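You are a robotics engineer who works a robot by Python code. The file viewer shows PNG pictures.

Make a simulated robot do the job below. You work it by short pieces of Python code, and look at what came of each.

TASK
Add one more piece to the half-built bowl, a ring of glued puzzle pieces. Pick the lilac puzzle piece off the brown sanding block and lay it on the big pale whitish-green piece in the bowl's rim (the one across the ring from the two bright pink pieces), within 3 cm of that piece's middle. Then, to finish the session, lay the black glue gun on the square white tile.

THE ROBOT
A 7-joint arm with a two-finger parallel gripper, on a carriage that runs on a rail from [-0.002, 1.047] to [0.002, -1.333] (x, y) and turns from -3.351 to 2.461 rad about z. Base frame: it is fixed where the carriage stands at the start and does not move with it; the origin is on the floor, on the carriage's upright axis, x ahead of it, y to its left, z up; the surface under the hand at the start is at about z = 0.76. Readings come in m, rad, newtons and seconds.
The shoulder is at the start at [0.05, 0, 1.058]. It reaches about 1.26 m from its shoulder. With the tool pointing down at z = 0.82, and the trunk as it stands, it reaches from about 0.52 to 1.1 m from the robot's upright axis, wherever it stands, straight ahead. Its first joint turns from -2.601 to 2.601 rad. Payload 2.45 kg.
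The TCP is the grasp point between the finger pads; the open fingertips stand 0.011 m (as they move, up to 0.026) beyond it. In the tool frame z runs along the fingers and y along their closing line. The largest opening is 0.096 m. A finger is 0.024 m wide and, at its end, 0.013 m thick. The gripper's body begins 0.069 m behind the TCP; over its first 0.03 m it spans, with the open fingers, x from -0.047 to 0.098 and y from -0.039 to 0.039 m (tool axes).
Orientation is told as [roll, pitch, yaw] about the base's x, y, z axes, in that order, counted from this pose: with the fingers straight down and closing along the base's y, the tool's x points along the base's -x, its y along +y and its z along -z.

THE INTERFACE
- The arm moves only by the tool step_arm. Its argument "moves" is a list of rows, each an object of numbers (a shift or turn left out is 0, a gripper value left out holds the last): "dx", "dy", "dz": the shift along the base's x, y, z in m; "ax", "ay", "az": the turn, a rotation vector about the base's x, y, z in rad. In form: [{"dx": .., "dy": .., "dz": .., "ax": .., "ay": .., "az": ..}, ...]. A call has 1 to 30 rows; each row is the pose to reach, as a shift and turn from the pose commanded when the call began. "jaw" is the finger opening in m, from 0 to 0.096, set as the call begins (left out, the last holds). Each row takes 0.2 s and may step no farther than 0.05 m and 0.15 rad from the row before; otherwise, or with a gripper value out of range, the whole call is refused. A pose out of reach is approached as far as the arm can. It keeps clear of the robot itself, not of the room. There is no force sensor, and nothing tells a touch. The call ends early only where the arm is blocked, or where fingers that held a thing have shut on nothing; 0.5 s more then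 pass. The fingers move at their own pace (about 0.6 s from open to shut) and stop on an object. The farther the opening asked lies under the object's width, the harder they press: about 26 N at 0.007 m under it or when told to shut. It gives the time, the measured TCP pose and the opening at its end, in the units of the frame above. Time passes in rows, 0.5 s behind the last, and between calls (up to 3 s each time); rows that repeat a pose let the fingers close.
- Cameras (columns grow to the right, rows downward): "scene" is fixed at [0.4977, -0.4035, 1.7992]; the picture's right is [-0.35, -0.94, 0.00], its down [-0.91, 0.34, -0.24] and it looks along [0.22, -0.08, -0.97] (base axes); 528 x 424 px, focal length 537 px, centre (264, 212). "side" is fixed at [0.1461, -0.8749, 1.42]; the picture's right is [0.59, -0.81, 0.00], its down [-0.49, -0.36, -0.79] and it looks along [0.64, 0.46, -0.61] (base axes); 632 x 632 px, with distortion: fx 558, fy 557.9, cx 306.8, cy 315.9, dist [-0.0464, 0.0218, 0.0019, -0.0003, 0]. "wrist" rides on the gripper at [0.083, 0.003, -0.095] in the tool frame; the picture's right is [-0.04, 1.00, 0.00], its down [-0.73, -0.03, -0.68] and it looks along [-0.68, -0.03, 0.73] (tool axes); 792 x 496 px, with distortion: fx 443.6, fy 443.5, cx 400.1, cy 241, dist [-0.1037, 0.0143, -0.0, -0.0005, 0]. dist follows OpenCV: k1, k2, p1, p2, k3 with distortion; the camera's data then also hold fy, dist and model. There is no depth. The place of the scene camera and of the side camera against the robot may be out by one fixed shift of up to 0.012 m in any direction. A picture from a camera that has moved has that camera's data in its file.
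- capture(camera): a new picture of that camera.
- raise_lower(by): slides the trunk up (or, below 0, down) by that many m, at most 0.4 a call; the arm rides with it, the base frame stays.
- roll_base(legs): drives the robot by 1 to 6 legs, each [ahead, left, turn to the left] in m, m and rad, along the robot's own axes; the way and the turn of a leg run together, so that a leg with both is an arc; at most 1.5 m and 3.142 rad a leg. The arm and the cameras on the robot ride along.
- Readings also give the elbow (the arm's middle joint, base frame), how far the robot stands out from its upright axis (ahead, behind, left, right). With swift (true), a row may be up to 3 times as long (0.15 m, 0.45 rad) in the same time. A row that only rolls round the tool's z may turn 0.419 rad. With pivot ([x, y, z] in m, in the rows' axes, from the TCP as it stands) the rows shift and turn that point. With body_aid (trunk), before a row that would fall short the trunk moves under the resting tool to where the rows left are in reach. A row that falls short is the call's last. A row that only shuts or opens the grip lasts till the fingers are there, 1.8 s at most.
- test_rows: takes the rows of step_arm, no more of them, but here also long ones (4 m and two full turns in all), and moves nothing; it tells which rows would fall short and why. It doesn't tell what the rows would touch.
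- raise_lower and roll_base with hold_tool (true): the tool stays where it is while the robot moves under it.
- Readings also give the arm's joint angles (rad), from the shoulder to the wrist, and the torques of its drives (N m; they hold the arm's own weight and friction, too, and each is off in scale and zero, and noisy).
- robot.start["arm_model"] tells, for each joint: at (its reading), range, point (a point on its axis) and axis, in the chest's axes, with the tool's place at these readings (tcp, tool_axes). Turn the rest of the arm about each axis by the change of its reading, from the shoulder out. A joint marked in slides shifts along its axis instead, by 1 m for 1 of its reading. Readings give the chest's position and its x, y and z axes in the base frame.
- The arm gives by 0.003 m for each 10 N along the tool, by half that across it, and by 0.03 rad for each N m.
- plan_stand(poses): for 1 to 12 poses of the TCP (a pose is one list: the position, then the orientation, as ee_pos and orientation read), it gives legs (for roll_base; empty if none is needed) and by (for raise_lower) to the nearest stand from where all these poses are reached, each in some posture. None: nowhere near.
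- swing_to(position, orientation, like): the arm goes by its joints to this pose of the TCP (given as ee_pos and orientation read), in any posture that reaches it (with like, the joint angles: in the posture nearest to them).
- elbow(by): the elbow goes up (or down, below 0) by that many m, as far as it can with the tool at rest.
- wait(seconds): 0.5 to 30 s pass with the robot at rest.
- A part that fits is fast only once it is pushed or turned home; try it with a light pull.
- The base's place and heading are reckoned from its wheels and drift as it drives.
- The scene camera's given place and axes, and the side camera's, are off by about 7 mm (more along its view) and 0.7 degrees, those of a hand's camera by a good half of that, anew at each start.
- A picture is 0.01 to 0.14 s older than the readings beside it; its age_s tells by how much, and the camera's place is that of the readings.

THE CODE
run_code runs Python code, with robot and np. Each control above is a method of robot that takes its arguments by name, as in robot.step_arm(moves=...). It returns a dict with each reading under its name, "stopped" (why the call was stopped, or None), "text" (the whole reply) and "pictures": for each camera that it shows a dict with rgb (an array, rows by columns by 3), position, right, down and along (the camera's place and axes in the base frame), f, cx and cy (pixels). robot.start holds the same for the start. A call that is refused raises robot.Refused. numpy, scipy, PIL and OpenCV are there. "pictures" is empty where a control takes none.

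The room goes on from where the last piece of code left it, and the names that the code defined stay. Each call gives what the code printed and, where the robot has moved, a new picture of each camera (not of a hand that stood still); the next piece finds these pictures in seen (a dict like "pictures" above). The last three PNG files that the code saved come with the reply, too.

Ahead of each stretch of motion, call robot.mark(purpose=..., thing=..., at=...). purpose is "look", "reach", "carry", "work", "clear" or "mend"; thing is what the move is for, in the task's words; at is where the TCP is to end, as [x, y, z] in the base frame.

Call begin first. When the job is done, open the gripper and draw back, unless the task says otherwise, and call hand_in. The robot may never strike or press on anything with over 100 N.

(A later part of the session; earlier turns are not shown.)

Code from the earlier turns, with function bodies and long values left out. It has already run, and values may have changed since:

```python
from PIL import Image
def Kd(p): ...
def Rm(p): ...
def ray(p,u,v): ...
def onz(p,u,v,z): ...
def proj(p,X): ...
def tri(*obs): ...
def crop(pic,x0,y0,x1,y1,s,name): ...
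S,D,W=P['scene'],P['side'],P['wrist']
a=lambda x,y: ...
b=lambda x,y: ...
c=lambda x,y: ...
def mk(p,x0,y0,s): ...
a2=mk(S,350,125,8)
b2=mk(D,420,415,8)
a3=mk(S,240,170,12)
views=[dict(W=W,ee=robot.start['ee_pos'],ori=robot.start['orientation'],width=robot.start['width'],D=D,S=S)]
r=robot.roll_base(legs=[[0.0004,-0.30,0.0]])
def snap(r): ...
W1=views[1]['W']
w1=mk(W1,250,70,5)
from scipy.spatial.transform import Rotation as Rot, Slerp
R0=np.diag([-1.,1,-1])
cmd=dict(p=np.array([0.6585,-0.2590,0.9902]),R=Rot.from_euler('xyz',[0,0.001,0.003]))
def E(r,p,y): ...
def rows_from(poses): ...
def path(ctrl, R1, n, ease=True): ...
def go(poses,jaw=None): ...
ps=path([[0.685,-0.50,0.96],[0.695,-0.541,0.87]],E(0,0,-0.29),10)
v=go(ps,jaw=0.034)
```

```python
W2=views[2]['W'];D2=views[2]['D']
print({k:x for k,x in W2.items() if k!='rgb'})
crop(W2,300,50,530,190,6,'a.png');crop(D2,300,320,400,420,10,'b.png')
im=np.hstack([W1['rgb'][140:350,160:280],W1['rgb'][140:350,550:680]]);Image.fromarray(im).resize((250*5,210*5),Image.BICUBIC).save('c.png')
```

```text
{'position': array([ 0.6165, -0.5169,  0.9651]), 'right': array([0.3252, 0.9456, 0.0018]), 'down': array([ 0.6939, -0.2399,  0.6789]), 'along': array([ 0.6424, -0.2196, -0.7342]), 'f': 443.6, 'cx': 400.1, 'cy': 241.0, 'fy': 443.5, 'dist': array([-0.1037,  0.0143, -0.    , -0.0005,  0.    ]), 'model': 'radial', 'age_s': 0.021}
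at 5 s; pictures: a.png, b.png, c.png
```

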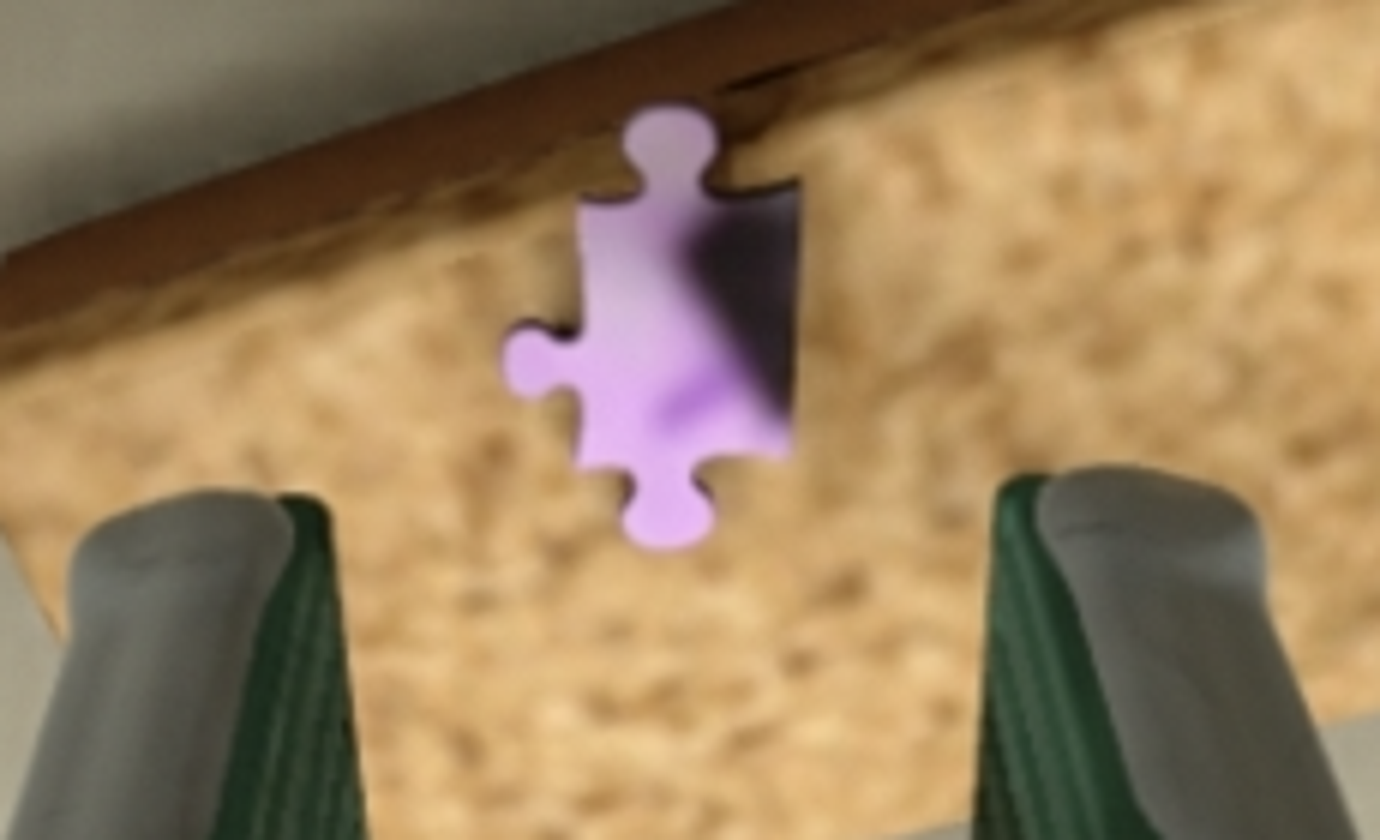

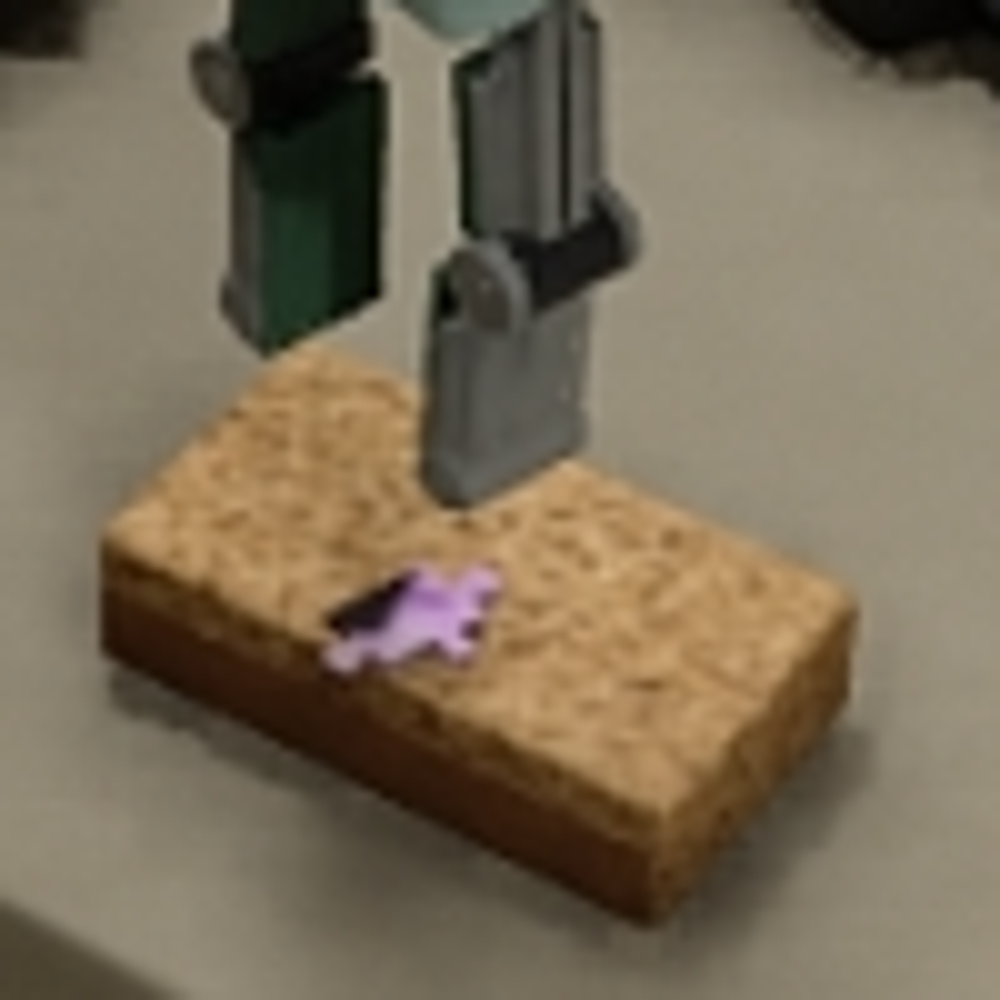

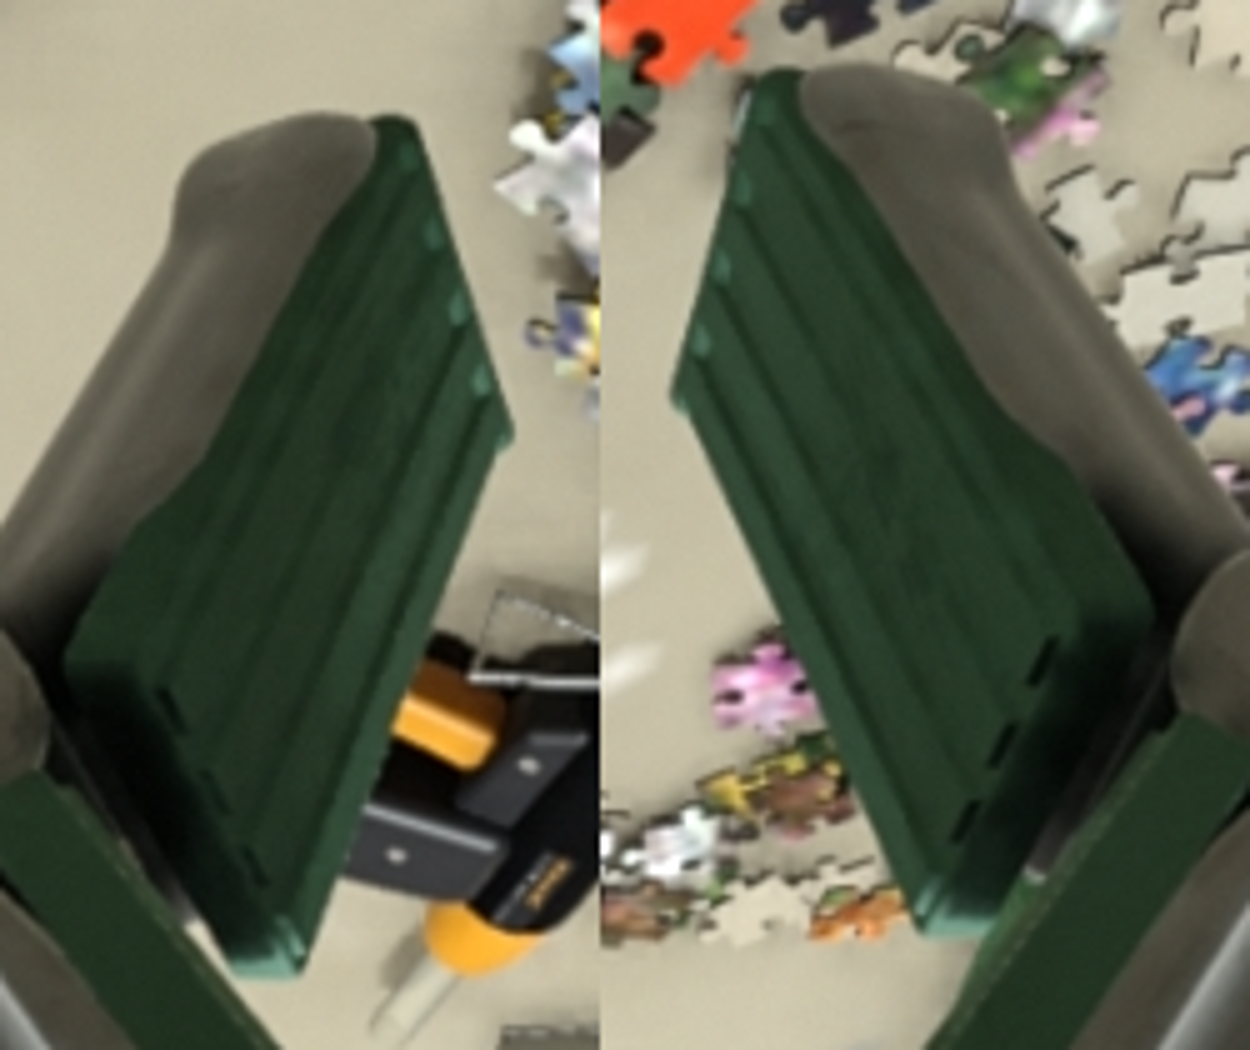

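```python
def toolR(v): return Rot.from_euler('xyz',v['ori']).as_matrix()@R0
for v in views:
    Rt=toolR(v);w=v['W']
    print((Rt.T@(w['position']-v['ee'])).round(4),(Rm(w)@Rt).round(4).tolist())
Wt=dict(W2);Wt['position']=np.array([0.083,0.003,-0.095])
Rc=np.mean([Rm(v['W'])@toolR(v) for v in views],0);U,_,Vt=np.linalg.svd(Rc);Rc=U@Vt
Wt['right'],Wt['down'],Wt['along']=Rc
def pair(l,r,w):
    o,r1=ray(Wt,*l);o,r2=ray(Wt,*r)
    A=np.c_[-r1,r2];t=np.linalg.lstsq(A,np.array([0,w,0]),rcond=None)[0]
    return (o+t[0]*r1).round(4),(o+t[1]*r2).round(4)
print(pair((243.2,164.6),(580,155.6),0.0959));print(pair((262.4,226),(563.6,218),0.0959))
print(pair((354.6,133.4),(465.8,130.1),0.0337));print(pair((361.5,188),(462,185),0.0337))
w2=mk(W2,300,50,6);w1b=mk(W1,0,45,7)
for n,p,q in [('nearknob',(670,143),(182,255)),('sideknob',(530,362),(128,372)),('farknob',(668,520),(243,492)),('c1',(793,457),(314,466)),('c2',(579,205),(136,282)),('c3',(578,467),(172,447))]:
    print(n,tri(w2(*p),w1b(*q)))
crop(W2,330,120,500,300,6,'a.png');crop(W2,560,230,792,440,5,'b.png');crop(W2,0,120,200,320,5,'c.png')
```

```text
[ 0.0833  0.002  -0.0959] [[-0.04, 0.9992, 0.0026], [-0.733, -0.0276, -0.6797], [-0.679, -0.0291, 0.7335]]
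[ 0.0796  0.0024 -0.0954] [[-0.0391, 0.9992, -0.0016], [-0.7325, -0.0297, -0.6802], [-0.6796, -0.0255, 0.733]]
[ 0.081   0.0022 -0.0945] [[-0.0422, 0.9991, 0.0022], [-0.7342, -0.0295, -0.6783], [-0.6776, -0.0304, 0.7348]]
(array([ 0.0159, -0.0449,  0.0117]), array([0.0154, 0.051 , 0.0114]))
(array([-0.0073, -0.045 ,  0.0116]), array([-0.0075,  0.0509,  0.0114]))
(array([ 0.0167, -0.0136,  0.0254]), array([0.0166, 0.0201, 0.0253]))
(array([-0.0044, -0.0137,  0.0262]), array([-0.0044,  0.02  ,  0.0262]))
nearknob (array([ 0.6837, -0.5352,  0.7879]), [0.0013, 0.0013])
sideknob (array([ 0.6958, -0.5497,  0.7878]), [0.0013, 0.0013])
farknob (array([ 0.7109, -0.5442,  0.7878]), [0.0015, 0.0015])
c1 (array([ 0.7089, -0.5339,  0.7877]), [0.0016, 0.0016])
c2 (array([ 0.686 , -0.5425,  0.7877]), [0.0012, 0.0012])
c3 (array([ 0.7045, -0.5491,  0.7884]), [0.0013, 0.0013])
at 5 s; pictures: a.png, b.png, c.png
```

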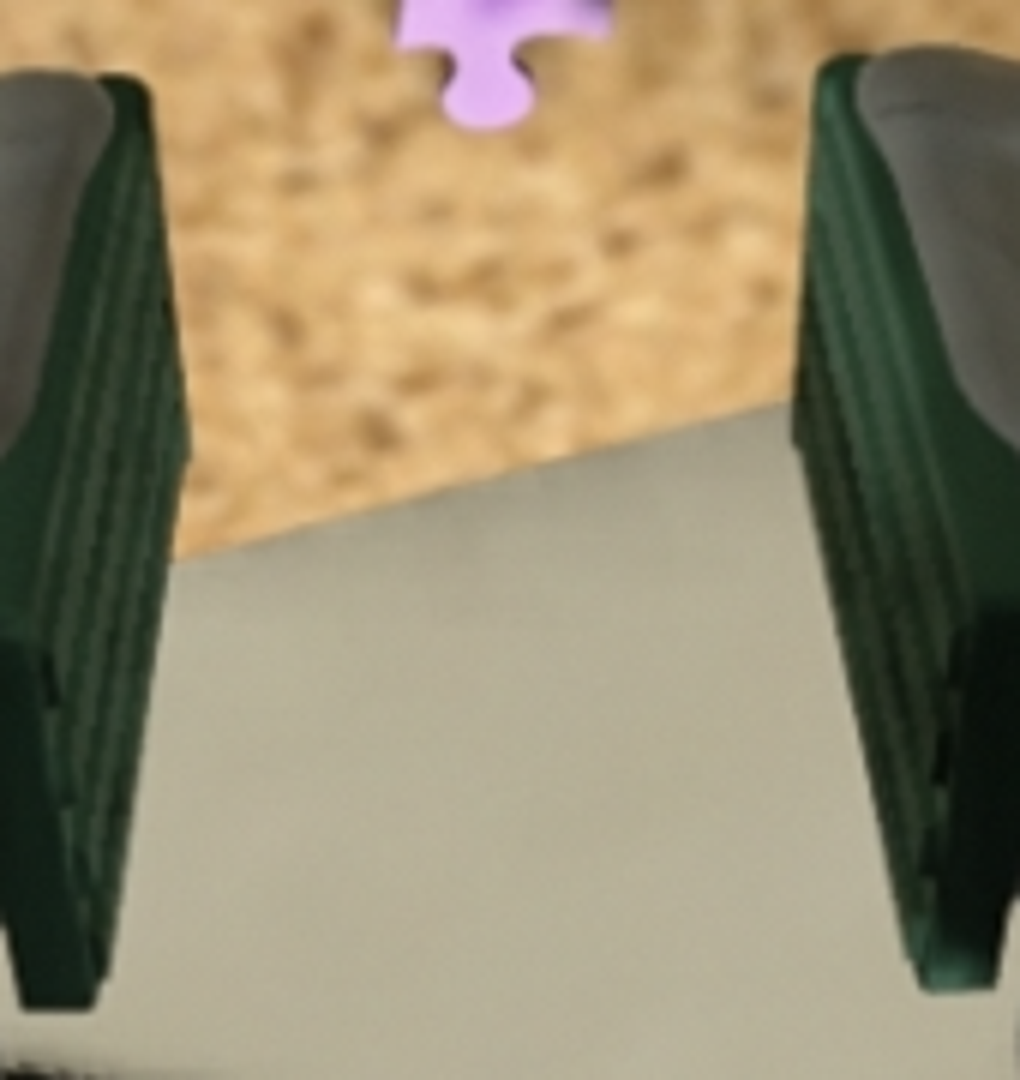

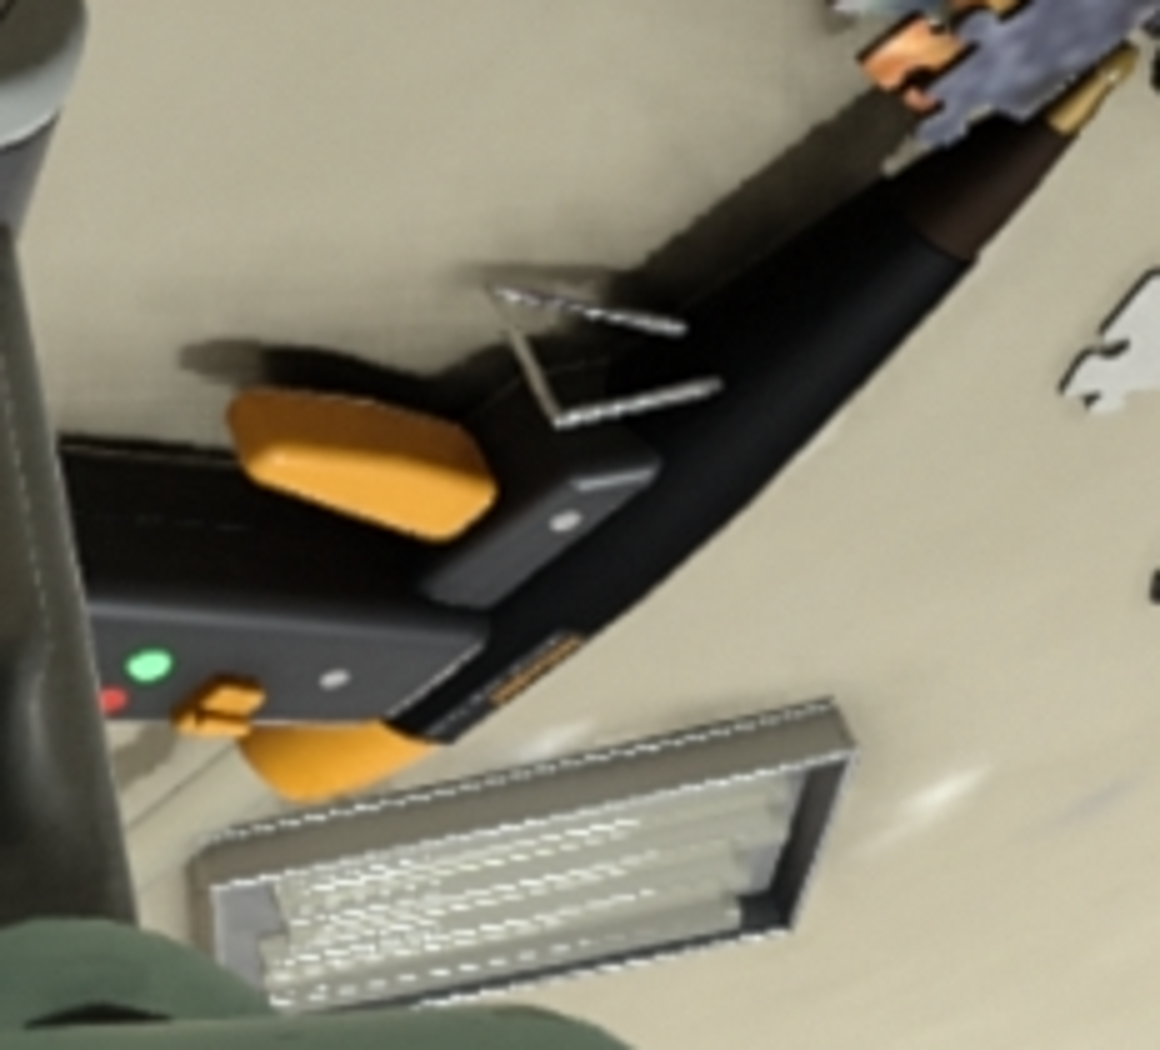

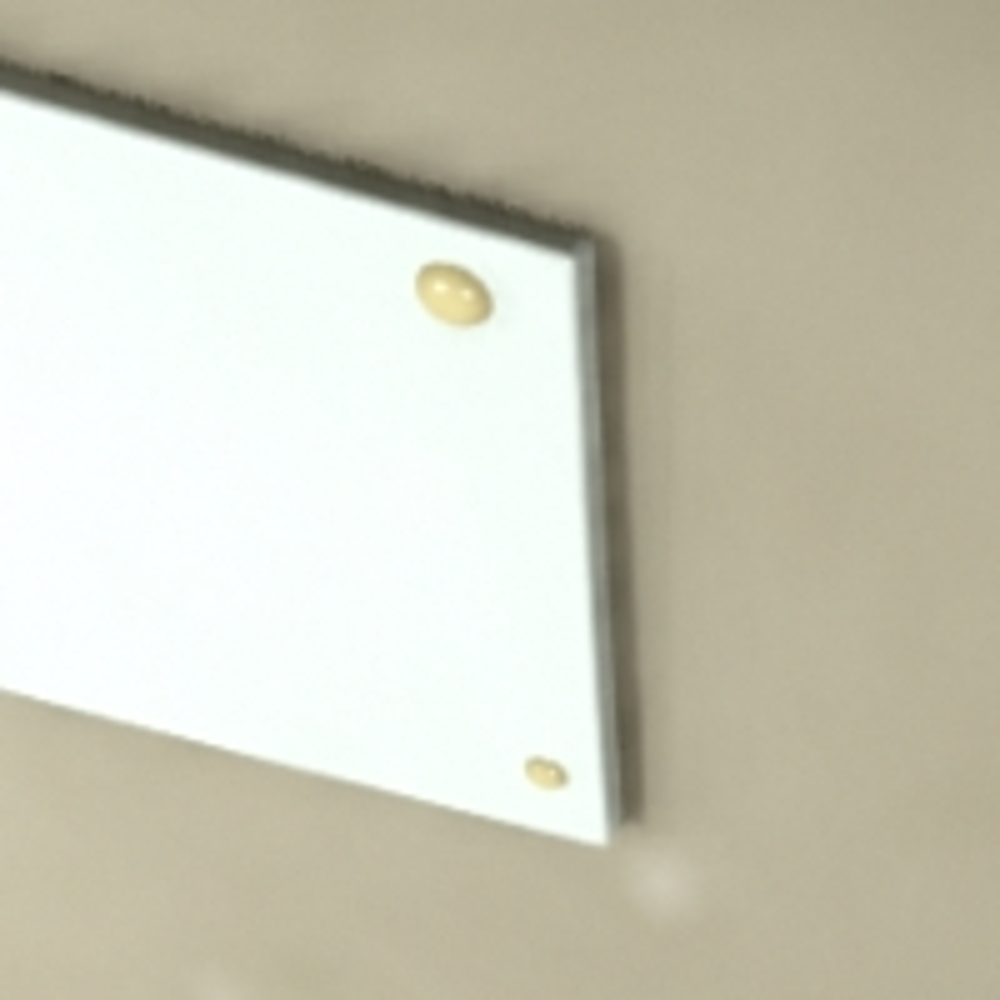

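```python
from scipy.optimize import least_squares
AM=robot.start['arm_model']
def fk(q):
    p=np.array(AM['tcp']);Rt=np.array(AM['tool_axes']).T
    for j in range(6,-1,-1):
        ax=np.array(AM['axis'][j]);ax=ax/np.linalg.norm(ax);d=q[j]-AM['at'][j]
        if AM['slides'][j]: p=p+ax*d
        else:
            M=Rot.from_rotvec(ax*d).as_matrix();o=np.array(AM['point'][j]);p=o+M@(p-o);Rt=M@Rt
    return p,Rt
views[0]['r']=robot.start
def basepose(i):
    v=views[i];p,Rt=fk(v['r']['joint angles'])
    if i==0: return p+np.array([0,0,1.058]),Rt
    M=Rot.from_rotvec([0,0,0.0033]).as_matrix()
    return M@p+np.array([0.0005,-0.3005,1.058+(0.147-v['r']['trunk travel left (down, up)'][1])]),M@Rt
for i in range(3):
    p,Rt=basepose(i);print(p.round(4),Rot.from_matrix(Rt@R0).as_euler('xyz').round(4),views[i]['ee'])
uv=lambda t:t[1:]
w2g=mk(W2,560,230,5);w2t=mk(W2,0,120,5);w1c=mk(W1,370,100,14);w1g=mk(W1,160,140,5);d2=mk(D2,300,320,10);d0=mk(D,0,90,8)
OBS={
'nearknob':{2:w2(670,143),1:w1b(182,255),'S':a3(568,632),'D':d2(343,657)},
'sideknob':{2:w2(530,362),1:w1b(128,372),'S':a3(622,528),'D':d2(461,650)},
'farknob':{2:w2(668,520),1:w1b(243,492),'S':a3(556,462),'D':d2(481,578)},
'c1':{2:w2(793,457),1:w1b(314,466)},'c2':{2:w2(579,205),1:w1b(136,282)},'c3':{2:w2(578,467),1:w1b(172,447)},
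'drop1':{2:w2t(455,294),'S':a2(203,511),'D':b2(208,281)},
'drop2':{2:w2t(546,773),'S':a2(275,203),'D':b2(607,167)},
'drop3':{'S':a2(530,611),'D':b2(432,664)},
't0':{2:w2t(609,847),'S':a2(262,143),'D':b2(655,125)},'t1':{'S':a2(674,282),'D':b2(972,596)},'t2':{'S':a2(560,673),'D':b2(395,748)},'t3':{2:w2t(574,260),'S':a2(140,530),'D':b2(131,237)},
'green':{2:w2g(149,665),'S':a(564,301),'D':b(897,236)},
'redled':{2:w2g(109,700),'S':a(572,277),'D':b(923,233)},
'screw1':{2:w2g(333,679),'S':a(485,290),'D':b(853,193),1:w1g(397,854),0:c(17,926)},
'screw2':{2:w2g(565,521),'S':a(425,375),'D':b(746,201),1:w1g(528,765),0:c(76,861)},
'screw3':{'S':a(685,299),'D':b(982,301)},
'tgA':{0:c(125,214),1:w1c(222,183)},'tgB':{0:c(242,225),1:w1c(672,257),'S':a(195,955)},'tgK':{0:c(203,314),1:w1c(308,595)},'tgY':{0:c(176,268),1:w1c(325,380),'S':a(236,921)},'tgH':{0:c(232,272),1:w1c(543,432)},
'pink':{0:c(252,620),1:w1(540,790),'S':a(250,648),'D':b(412,229)},
'red':{0:c(463,560),1:w1(908,705),'S':a(100,750),'D':b(254,188)},
'yel':{0:c(303,575),1:w1(632,720),'S':a(210,698),'D':b(355,232)},
'l1':{0:(W,332,144),1:(W1,679,137),'S':(S,24.5,279.5)},
'l2':{0:(W,111,74),1:(W1,499,54),'S':(S,117,284),'D':(D,186,318.5)},
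}
# points fixed on the hand: (view, camera, pixel, tool xyz, sigma px)
HAND=[(0,'W',(243.2,164.6),(0.0115,-0.048,0.011)),(0,'W',(580,155.6),(0.0115,0.048,0.011)),(0,'W',(262.4,226),(-0.0115,-0.048,0.011)),(0,'W',(563.6,218),(-0.0115,0.048,0.011)),
(2,'W',(354.8,133.4),(0.0115,-0.01685,0.025)),(2,'W',(465.6,130.1),(0.0115,0.01685,0.025)),(2,'W',(361.4,195),(-0.0115,-0.01685,0.025)),(2,'W',(461.5,192.5),(-0.0115,0.01685,0.025)),
(0,'D',uv(d0(378,785)),(0.0115,0.048,0.011)),(0,'D',uv(d0(465,750)),(-0.0115,0.048,0.011)),(2,'D',uv(d2(266,358)),(0.0115,0.01685,0.025)),(2,'D',uv(d2(382,292)),(-0.0115,0.01685,0.025))]
def camfrom(base,pos,Rr):
    q=dict(base);q['position']=pos;q['right'],q['down'],q['along']=Rr;return q
def BA(verbose=True):
    names=list(OBS);nv=len(views)
    bp=[basepose(i) for i in range(nv)]
    def cams(x):
        C={};H={}
        Rcm=Rc@Rot.from_rotvec(x[3:6]).as_matrix().T;pc=np.array([0.083,0.003,-0.095])+x[:3]
        C['T']=camfrom(W,pc,Rcm)
        C['S']=camfrom(S,S['position']+x[6:9],Rm(S)@Rot.from_rotvec(x[9:12]).as_matrix().T)
        C['D']=camfrom(D,D['position']+x[12:15],Rm(D)@Rot.from_rotvec(x[15:18]).as_matrix().T)
        for i in range(nv):
            e=x[18+6*i:24+6*i];p=bp[i][0]+e[:3];Rt=Rot.from_rotvec(e[3:]).as_matrix()@bp[i][1]
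            H[i]=(p,Rt);C[i]=camfrom(views[i]['W'],p+Rt@pc,Rcm@Rt.T)
        return C,H
    n0=18+6*nv
    sig=np.r_[[.004]*3,[.006]*3,[.012]*3,[.012]*3,[.012]*3,[.012]*3,[.002]*3,[.002]*3,np.tile([.0007]*3+[.0012]*3,nv-1)]
    X0=np.array([tri(*OBS[n].values())[0] for n in names])
    def res(x,det=False):
        C,H=cams(x);X=x[n0:].reshape(-1,3);out=[x[:n0]/sig];dd={}
        for k in C:
            idx=[j for j,n in enumerate(names) if k in OBS[n]]
            if not idx: continue
            e=proj(C[k],X[idx])-np.array([OBS[names[j]][k][1:] for j in idx]);out.append(e.ravel()/0.5)
            for j,ee in zip(idx,e): dd.setdefault(names[j],{})[k]=ee.round(1).tolist()
        hs=[]
        for i,k,px,t in HAND:
            e=(proj(C['T'],np.array(t))[0] if k=='W' else proj(C[k],H[i][0]+H[i][1]@np.array(t))[0])-px
            out.append(e/(1.5 if k=='W' else 0.7));hs.append(e.round(1).tolist())
        if det: return dd,hs
        return np.concatenate(out)
    s=least_squares(res,np.r_[np.zeros(n0),X0.ravel()],loss='soft_l1',f_scale=2,x_scale=0.001)
    C,H=cams(s.x);X=dict(zip(names,s.x[n0:].reshape(-1,3)));dd,hs=res(s.x,True)
    if verbose:
        print(s.x[:n0].reshape(-1,6).round(4));print(hs)
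        for n in names:
            if not n.startswith('_'):print(n,X[n].round(4),dd[n])
    return C,H,X
C,H,X=BA()
```

```text
[0.6586 0.0396 0.9913] [ 0.0001 -0.     -0.001 ] [0.6584, 0.0399, 0.9916]
[ 0.659  -0.2587  0.9913] [ 0.0001 -0.      0.0023] [0.657, -0.2591, 0.9896]
[ 0.6926 -0.5396  0.8703] [ 0.0031  0.0008 -0.2896] [0.6937, -0.5418, 0.8707]
[[-0.0043 -0.0037 -0.0005 -0.0017 -0.0013 -0.0045]
 [-0.0034 -0.0075  0.0003 -0.001   0.0054 -0.0143]
 [ 0.002   0.0022 -0.0034  0.005   0.0028 -0.0047]
 [ 0.0005 -0.001   0.0001 -0.0006  0.0004  0.0013]
 [-0.0003  0.0004 -0.0002  0.0004  0.0002 -0.0004]
 [ 0.0002 -0.0002  0.0002 -0.0001 -0.0003 -0.    ]]
[[-0.3, -0.3], [0.4, -1.4], [-0.2, -1.0], [0.2, -1.3], [-0.1, 1.7], [-0.3, 1.6], [0.3, 0.4], [-0.2, 0.0], [0.0, -0.1], [-0.3, -0.0], [0.4, -0.4], [0.2, 0.2]]
nearknob [ 0.6854 -0.5359  0.7907] {'S': [0.1, 0.0], 'D': [-0.1, -0.1], 1: [0.1, -0.2], 2: [-0.0, 0.1]}
sideknob [ 0.6976 -0.5502  0.7905] {'S': [0.1, 0.3], 'D': [-0.1, -0.1], 1: [0.1, -0.0], 2: [-0.1, 0.1]}
farknob [ 0.7126 -0.5447  0.7907] {'S': [0.1, -0.3], 'D': [-0.0, 0.2], 1: [-0.1, 0.3], 2: [0.1, -0.2]}
c1 [ 0.7107 -0.5345  0.7905] {1: [-0.0, 0.5], 2: [-0.0, -0.3]}
c2 [ 0.6877 -0.5431  0.7906] {1: [-0.0, -0.3], 2: [0.0, 0.2]}
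c3 [ 0.7062 -0.5496  0.7912] {1: [0.0, -0.1], 2: [0.0, 0.0]}
drop1 [ 0.6907 -0.7293  0.7646] {'S': [0.0, 0.1], 'D': [0.0, -0.0], 2: [0.0, 0.0]}
drop2 [ 0.7587 -0.7795  0.7645] {'S': [-0.0, 0.1], 'D': [0.0, 0.0], 2: [0.0, 0.0]}
drop3 [ 0.6377 -0.7947  0.7644] {'S': [-0.0, 0.0], 'D': [0.0, -0.0]}
t0 [ 0.7749 -0.7833  0.7637] {'S': [-0.1, 0.2], 'D': [0.1, -0.0], 2: [0.0, 0.0]}
t1 [ 0.703  -0.8656  0.765 ] {'S': [0.1, -0.2], 'D': [-0.1, 0.0]}
t2 [ 0.6207 -0.7957  0.7618] {'S': [-0.0, 0.1], 'D': [0.1, -0.0]}
t3 [ 0.6924 -0.713   0.7637] {'S': [0.0, -0.1], 'D': [-0.1, 0.1], 2: [-0.0, 0.0]}
green [ 0.9361 -0.4746  0.7904] {'S': [0.0, -0.1], 'D': [-0.1, 0.0], 2: [-0.0, 0.0]}
redled [ 0.9448 -0.4809  0.7901] {'S': [-0.1, -0.0], 'D': [-0.2, -0.3], 2: [-0.1, -0.1]}
screw1 [ 0.9518 -0.4466  0.7904] {'S': [0.1, 0.1], 'D': [0.2, 0.1], 0: [0.0, -0.3], 1: [-0.0, 0.2], 2: [0.1, 0.0]}
screw2 [ 0.9279 -0.412   0.7858] {'S': [0.1, 0.1], 'D': [0.2, 0.2], 0: [-0.1, -0.2], 1: [0.3, 0.0], 2: [-0.0, 0.2]}
screw3 [ 0.9198 -0.5205  0.7891] {'S': [0.0, -0.1], 'D': [-0.1, 0.0]}
tgA [ 0.7347 -0.2752  0.7764] {0: [-0.0, -0.0], 1: [0.0, 0.0]}
tgB [ 0.7403 -0.2508  0.7752] {'S': [0.1, -0.3], 0: [-0.0, 0.3], 1: [0.1, -0.4]}
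tgK [ 0.7605 -0.2718  0.7758] {0: [0.0, 0.3], 1: [-0.0, -0.3]}
tgY [ 0.7471 -0.2701  0.7767] {'S': [0.1, -0.5], 0: [-0.1, -0.9], 1: [0.2, 0.6]}
tgH [ 0.7503 -0.2582  0.7764] {0: [0.0, 0.2], 1: [-0.0, -0.2]}
pink [ 0.8467 -0.3079  0.7785] {'S': [-0.6, 0.8], 'D': [0.1, -0.5], 0: [0.4, 0.7], 1: [-0.8, -0.7]}
red [ 0.8291 -0.2401  0.7792] {'S': [-0.8, 0.4], 'D': [-0.4, 0.4], 0: [0.1, 0.4], 1: [-0.6, -0.1]}
yel [ 0.8347 -0.289   0.775 ] {'S': [0.6, 0.1], 'D': [0.3, 0.1], 0: [-0.1, -0.1], 1: [0.4, 0.2]}
l1 [ 0.7691 -0.0258  0.7612] {'S': [-0.1, 0.0], 0: [-0.0, -0.5], 1: [-0.0, 0.5]}
l2 [ 0.6972 -0.1903  0.762 ] {'S': [0.2, -0.6], 'D': [0.3, 0.0], 0: [-0.1, -0.0], 1: [0.3, -0.2]}
at 5 s; pictures: none, as the robot has not moved
```

```python
z=0.7906
g=lambda x,y:onz(C[2],*w2(x,y)[1:],z)
e1,e2,k=g(802,192),g(793,457),g(501,362)
d=(e2-e1)/np.linalg.norm(e2-e1);n=np.array([-d[1],d[0],0]);wd=(e1-k)@n
ctr=k+n*wd/2
print(e1,e2,k,np.arctan2(d[1],d[0]),wd,ctr)
off=H[2][0]-views[2]['cmd'][0];print('off',off, Rot.from_matrix(H[2][1]@R0).as_euler('xyz'))
tip=H[2][0]+H[2][1]@[0,0,0.0258];print(tip)
goal=cmd['p']+np.r_[(ctr-tip)[:2],0];goal[2]=0.823
print(goal)
robot.mark(purpose='reach',thing='lilac puzzle piece',at=goal.tolist())
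v=go(path([[goal[0],goal[1],0.85],goal],E(0,0,-0.30),4))
crop(v['W'],300,80,530,250,6,'a.png');crop(v['D'],300,320,400,420,10,'b.png')
```

```text
[ 0.69154009 -0.52836514  0.7906    ] [ 0.71073223 -0.53454623  0.7906    ] [ 0.69684673 -0.55212137  0.7906    ] -0.3115735325411158 0.020985635321852988 [ 0.70006338 -0.54213376  0.7906    ]
off [-0.00220254  0.00118824  0.00043743] [ 0.00315184  0.00047943 -0.28956064]
[ 0.69280883 -0.53973029  0.84463756]
[ 0.70225455 -0.54340346  0.823     ]
t: 6.0
ee_pos: [0.703, -0.5446, 0.8231]
orientation: [0.003, -0.002, -0.298]
width: 0.0337
joint angles: [0.36, 1.546, 0.119, 0.119, 0.002, -1.546, -0.058]
joint torques: [-1.25, 18.98, -0.67, 0.56, 0.03, 0.05, 0.05]
elbow: [0.6106, -0.5071, 1.0437]
joints allow a turn about the tool's z of: [2.967, -2.967]
trunk travel left (down, up): [-0.563, 0.147]
robot x, y, heading: [0.0031, -0.3031, 0.003]
stands out: [0.751, 0.267, 1.559, 1.242]
chest position: [0.0003, -0.3026, 1.0585]
chest axes: [[1.0, 0.0033, 0.0], [-0.0033, 1.0, 0.0], [0.0, 0.0, 1.0]]
stopped None cmd [ 0.7023 -0.5434  0.823 ] [ 0.   0.  -0.3]
at 6 s; pictures: scene, wrist, side, a.png, b.png
```

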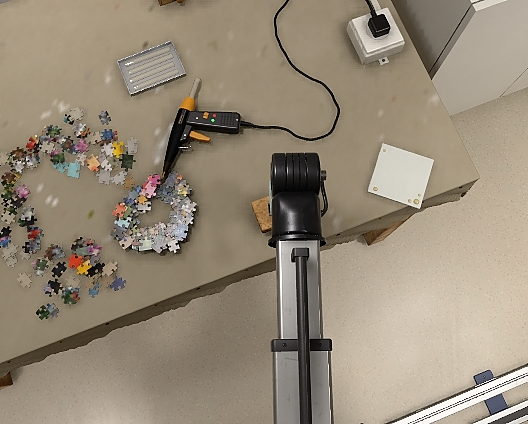

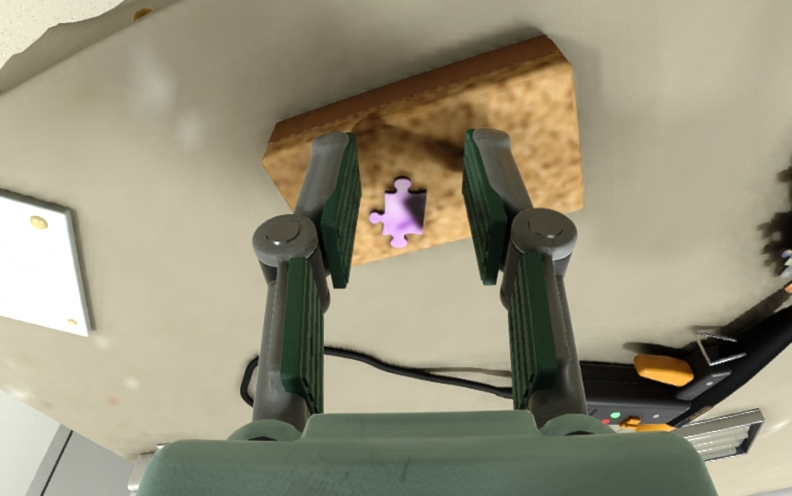

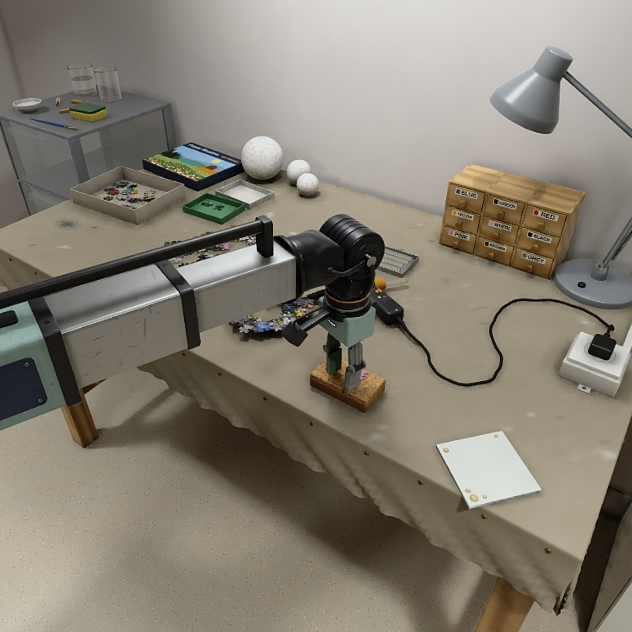

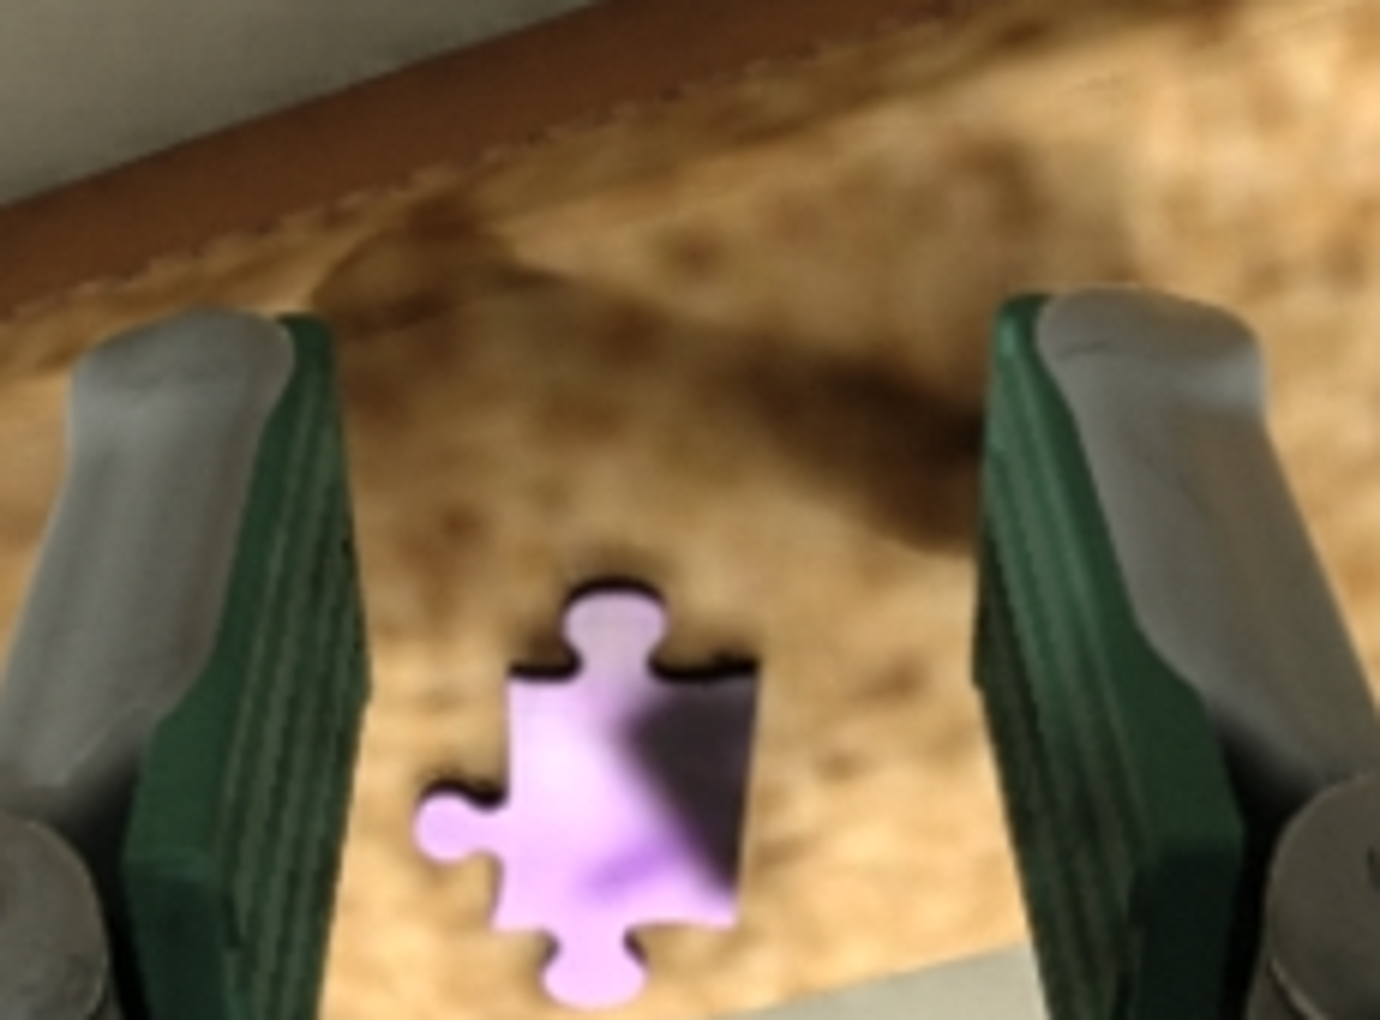

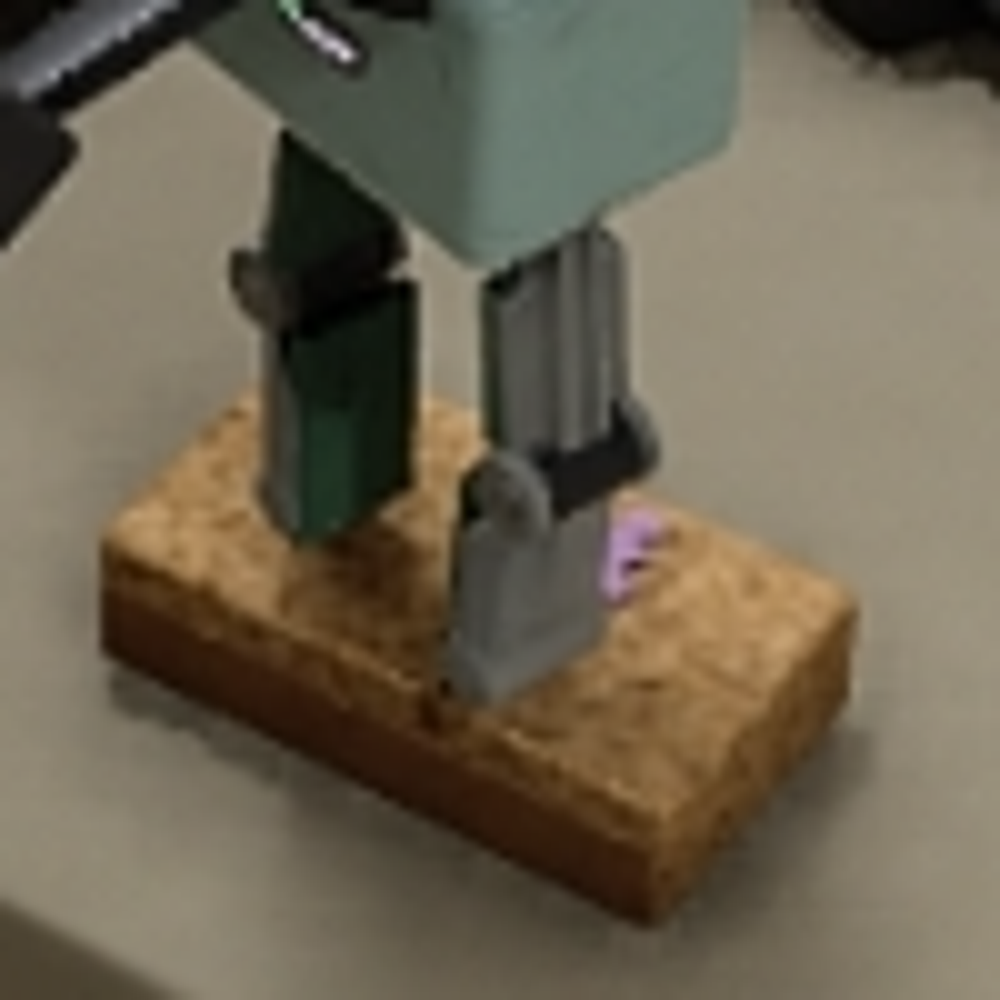

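```python
W3=views[3]['W'];D3=views[3]['D']
n1=robot.capture(camera='wrist');W3b=n1['pictures']['wrist'];print(n1['text'][:40])
def lil(im,box):
    x0,y0,x1,y1=box;q=im[y0:y1,x0:x1].astype(int);m=(q[...,2]-q[...,1]>18)&(q[...,2]>120);ys,xs=np.nonzero(m);return xs.mean()+x0,ys.mean()+y0,m.sum()
for im in (W3,seen['wrist'],W3b): print(lil(im['rgb'],(340,150,470,270)))
crop(W3,250,20,600,280,4,'a.png');crop(W3,560,270,792,470,5,'b.png');crop(W3,0,170,200,370,5,'c.png')
```

```text
taken
(np.float64(396.89371354504215), np.float64(216.11924821775762), np.int64(1543))
(np.float64(396.8359683794466), np.float64(216.5197628458498), np.int64(1518))
(np.float64(396.78027796161484), np.float64(216.62011912640634), np.int64(1511))
at 6 s; pictures: a.png, b.png, c.png
```

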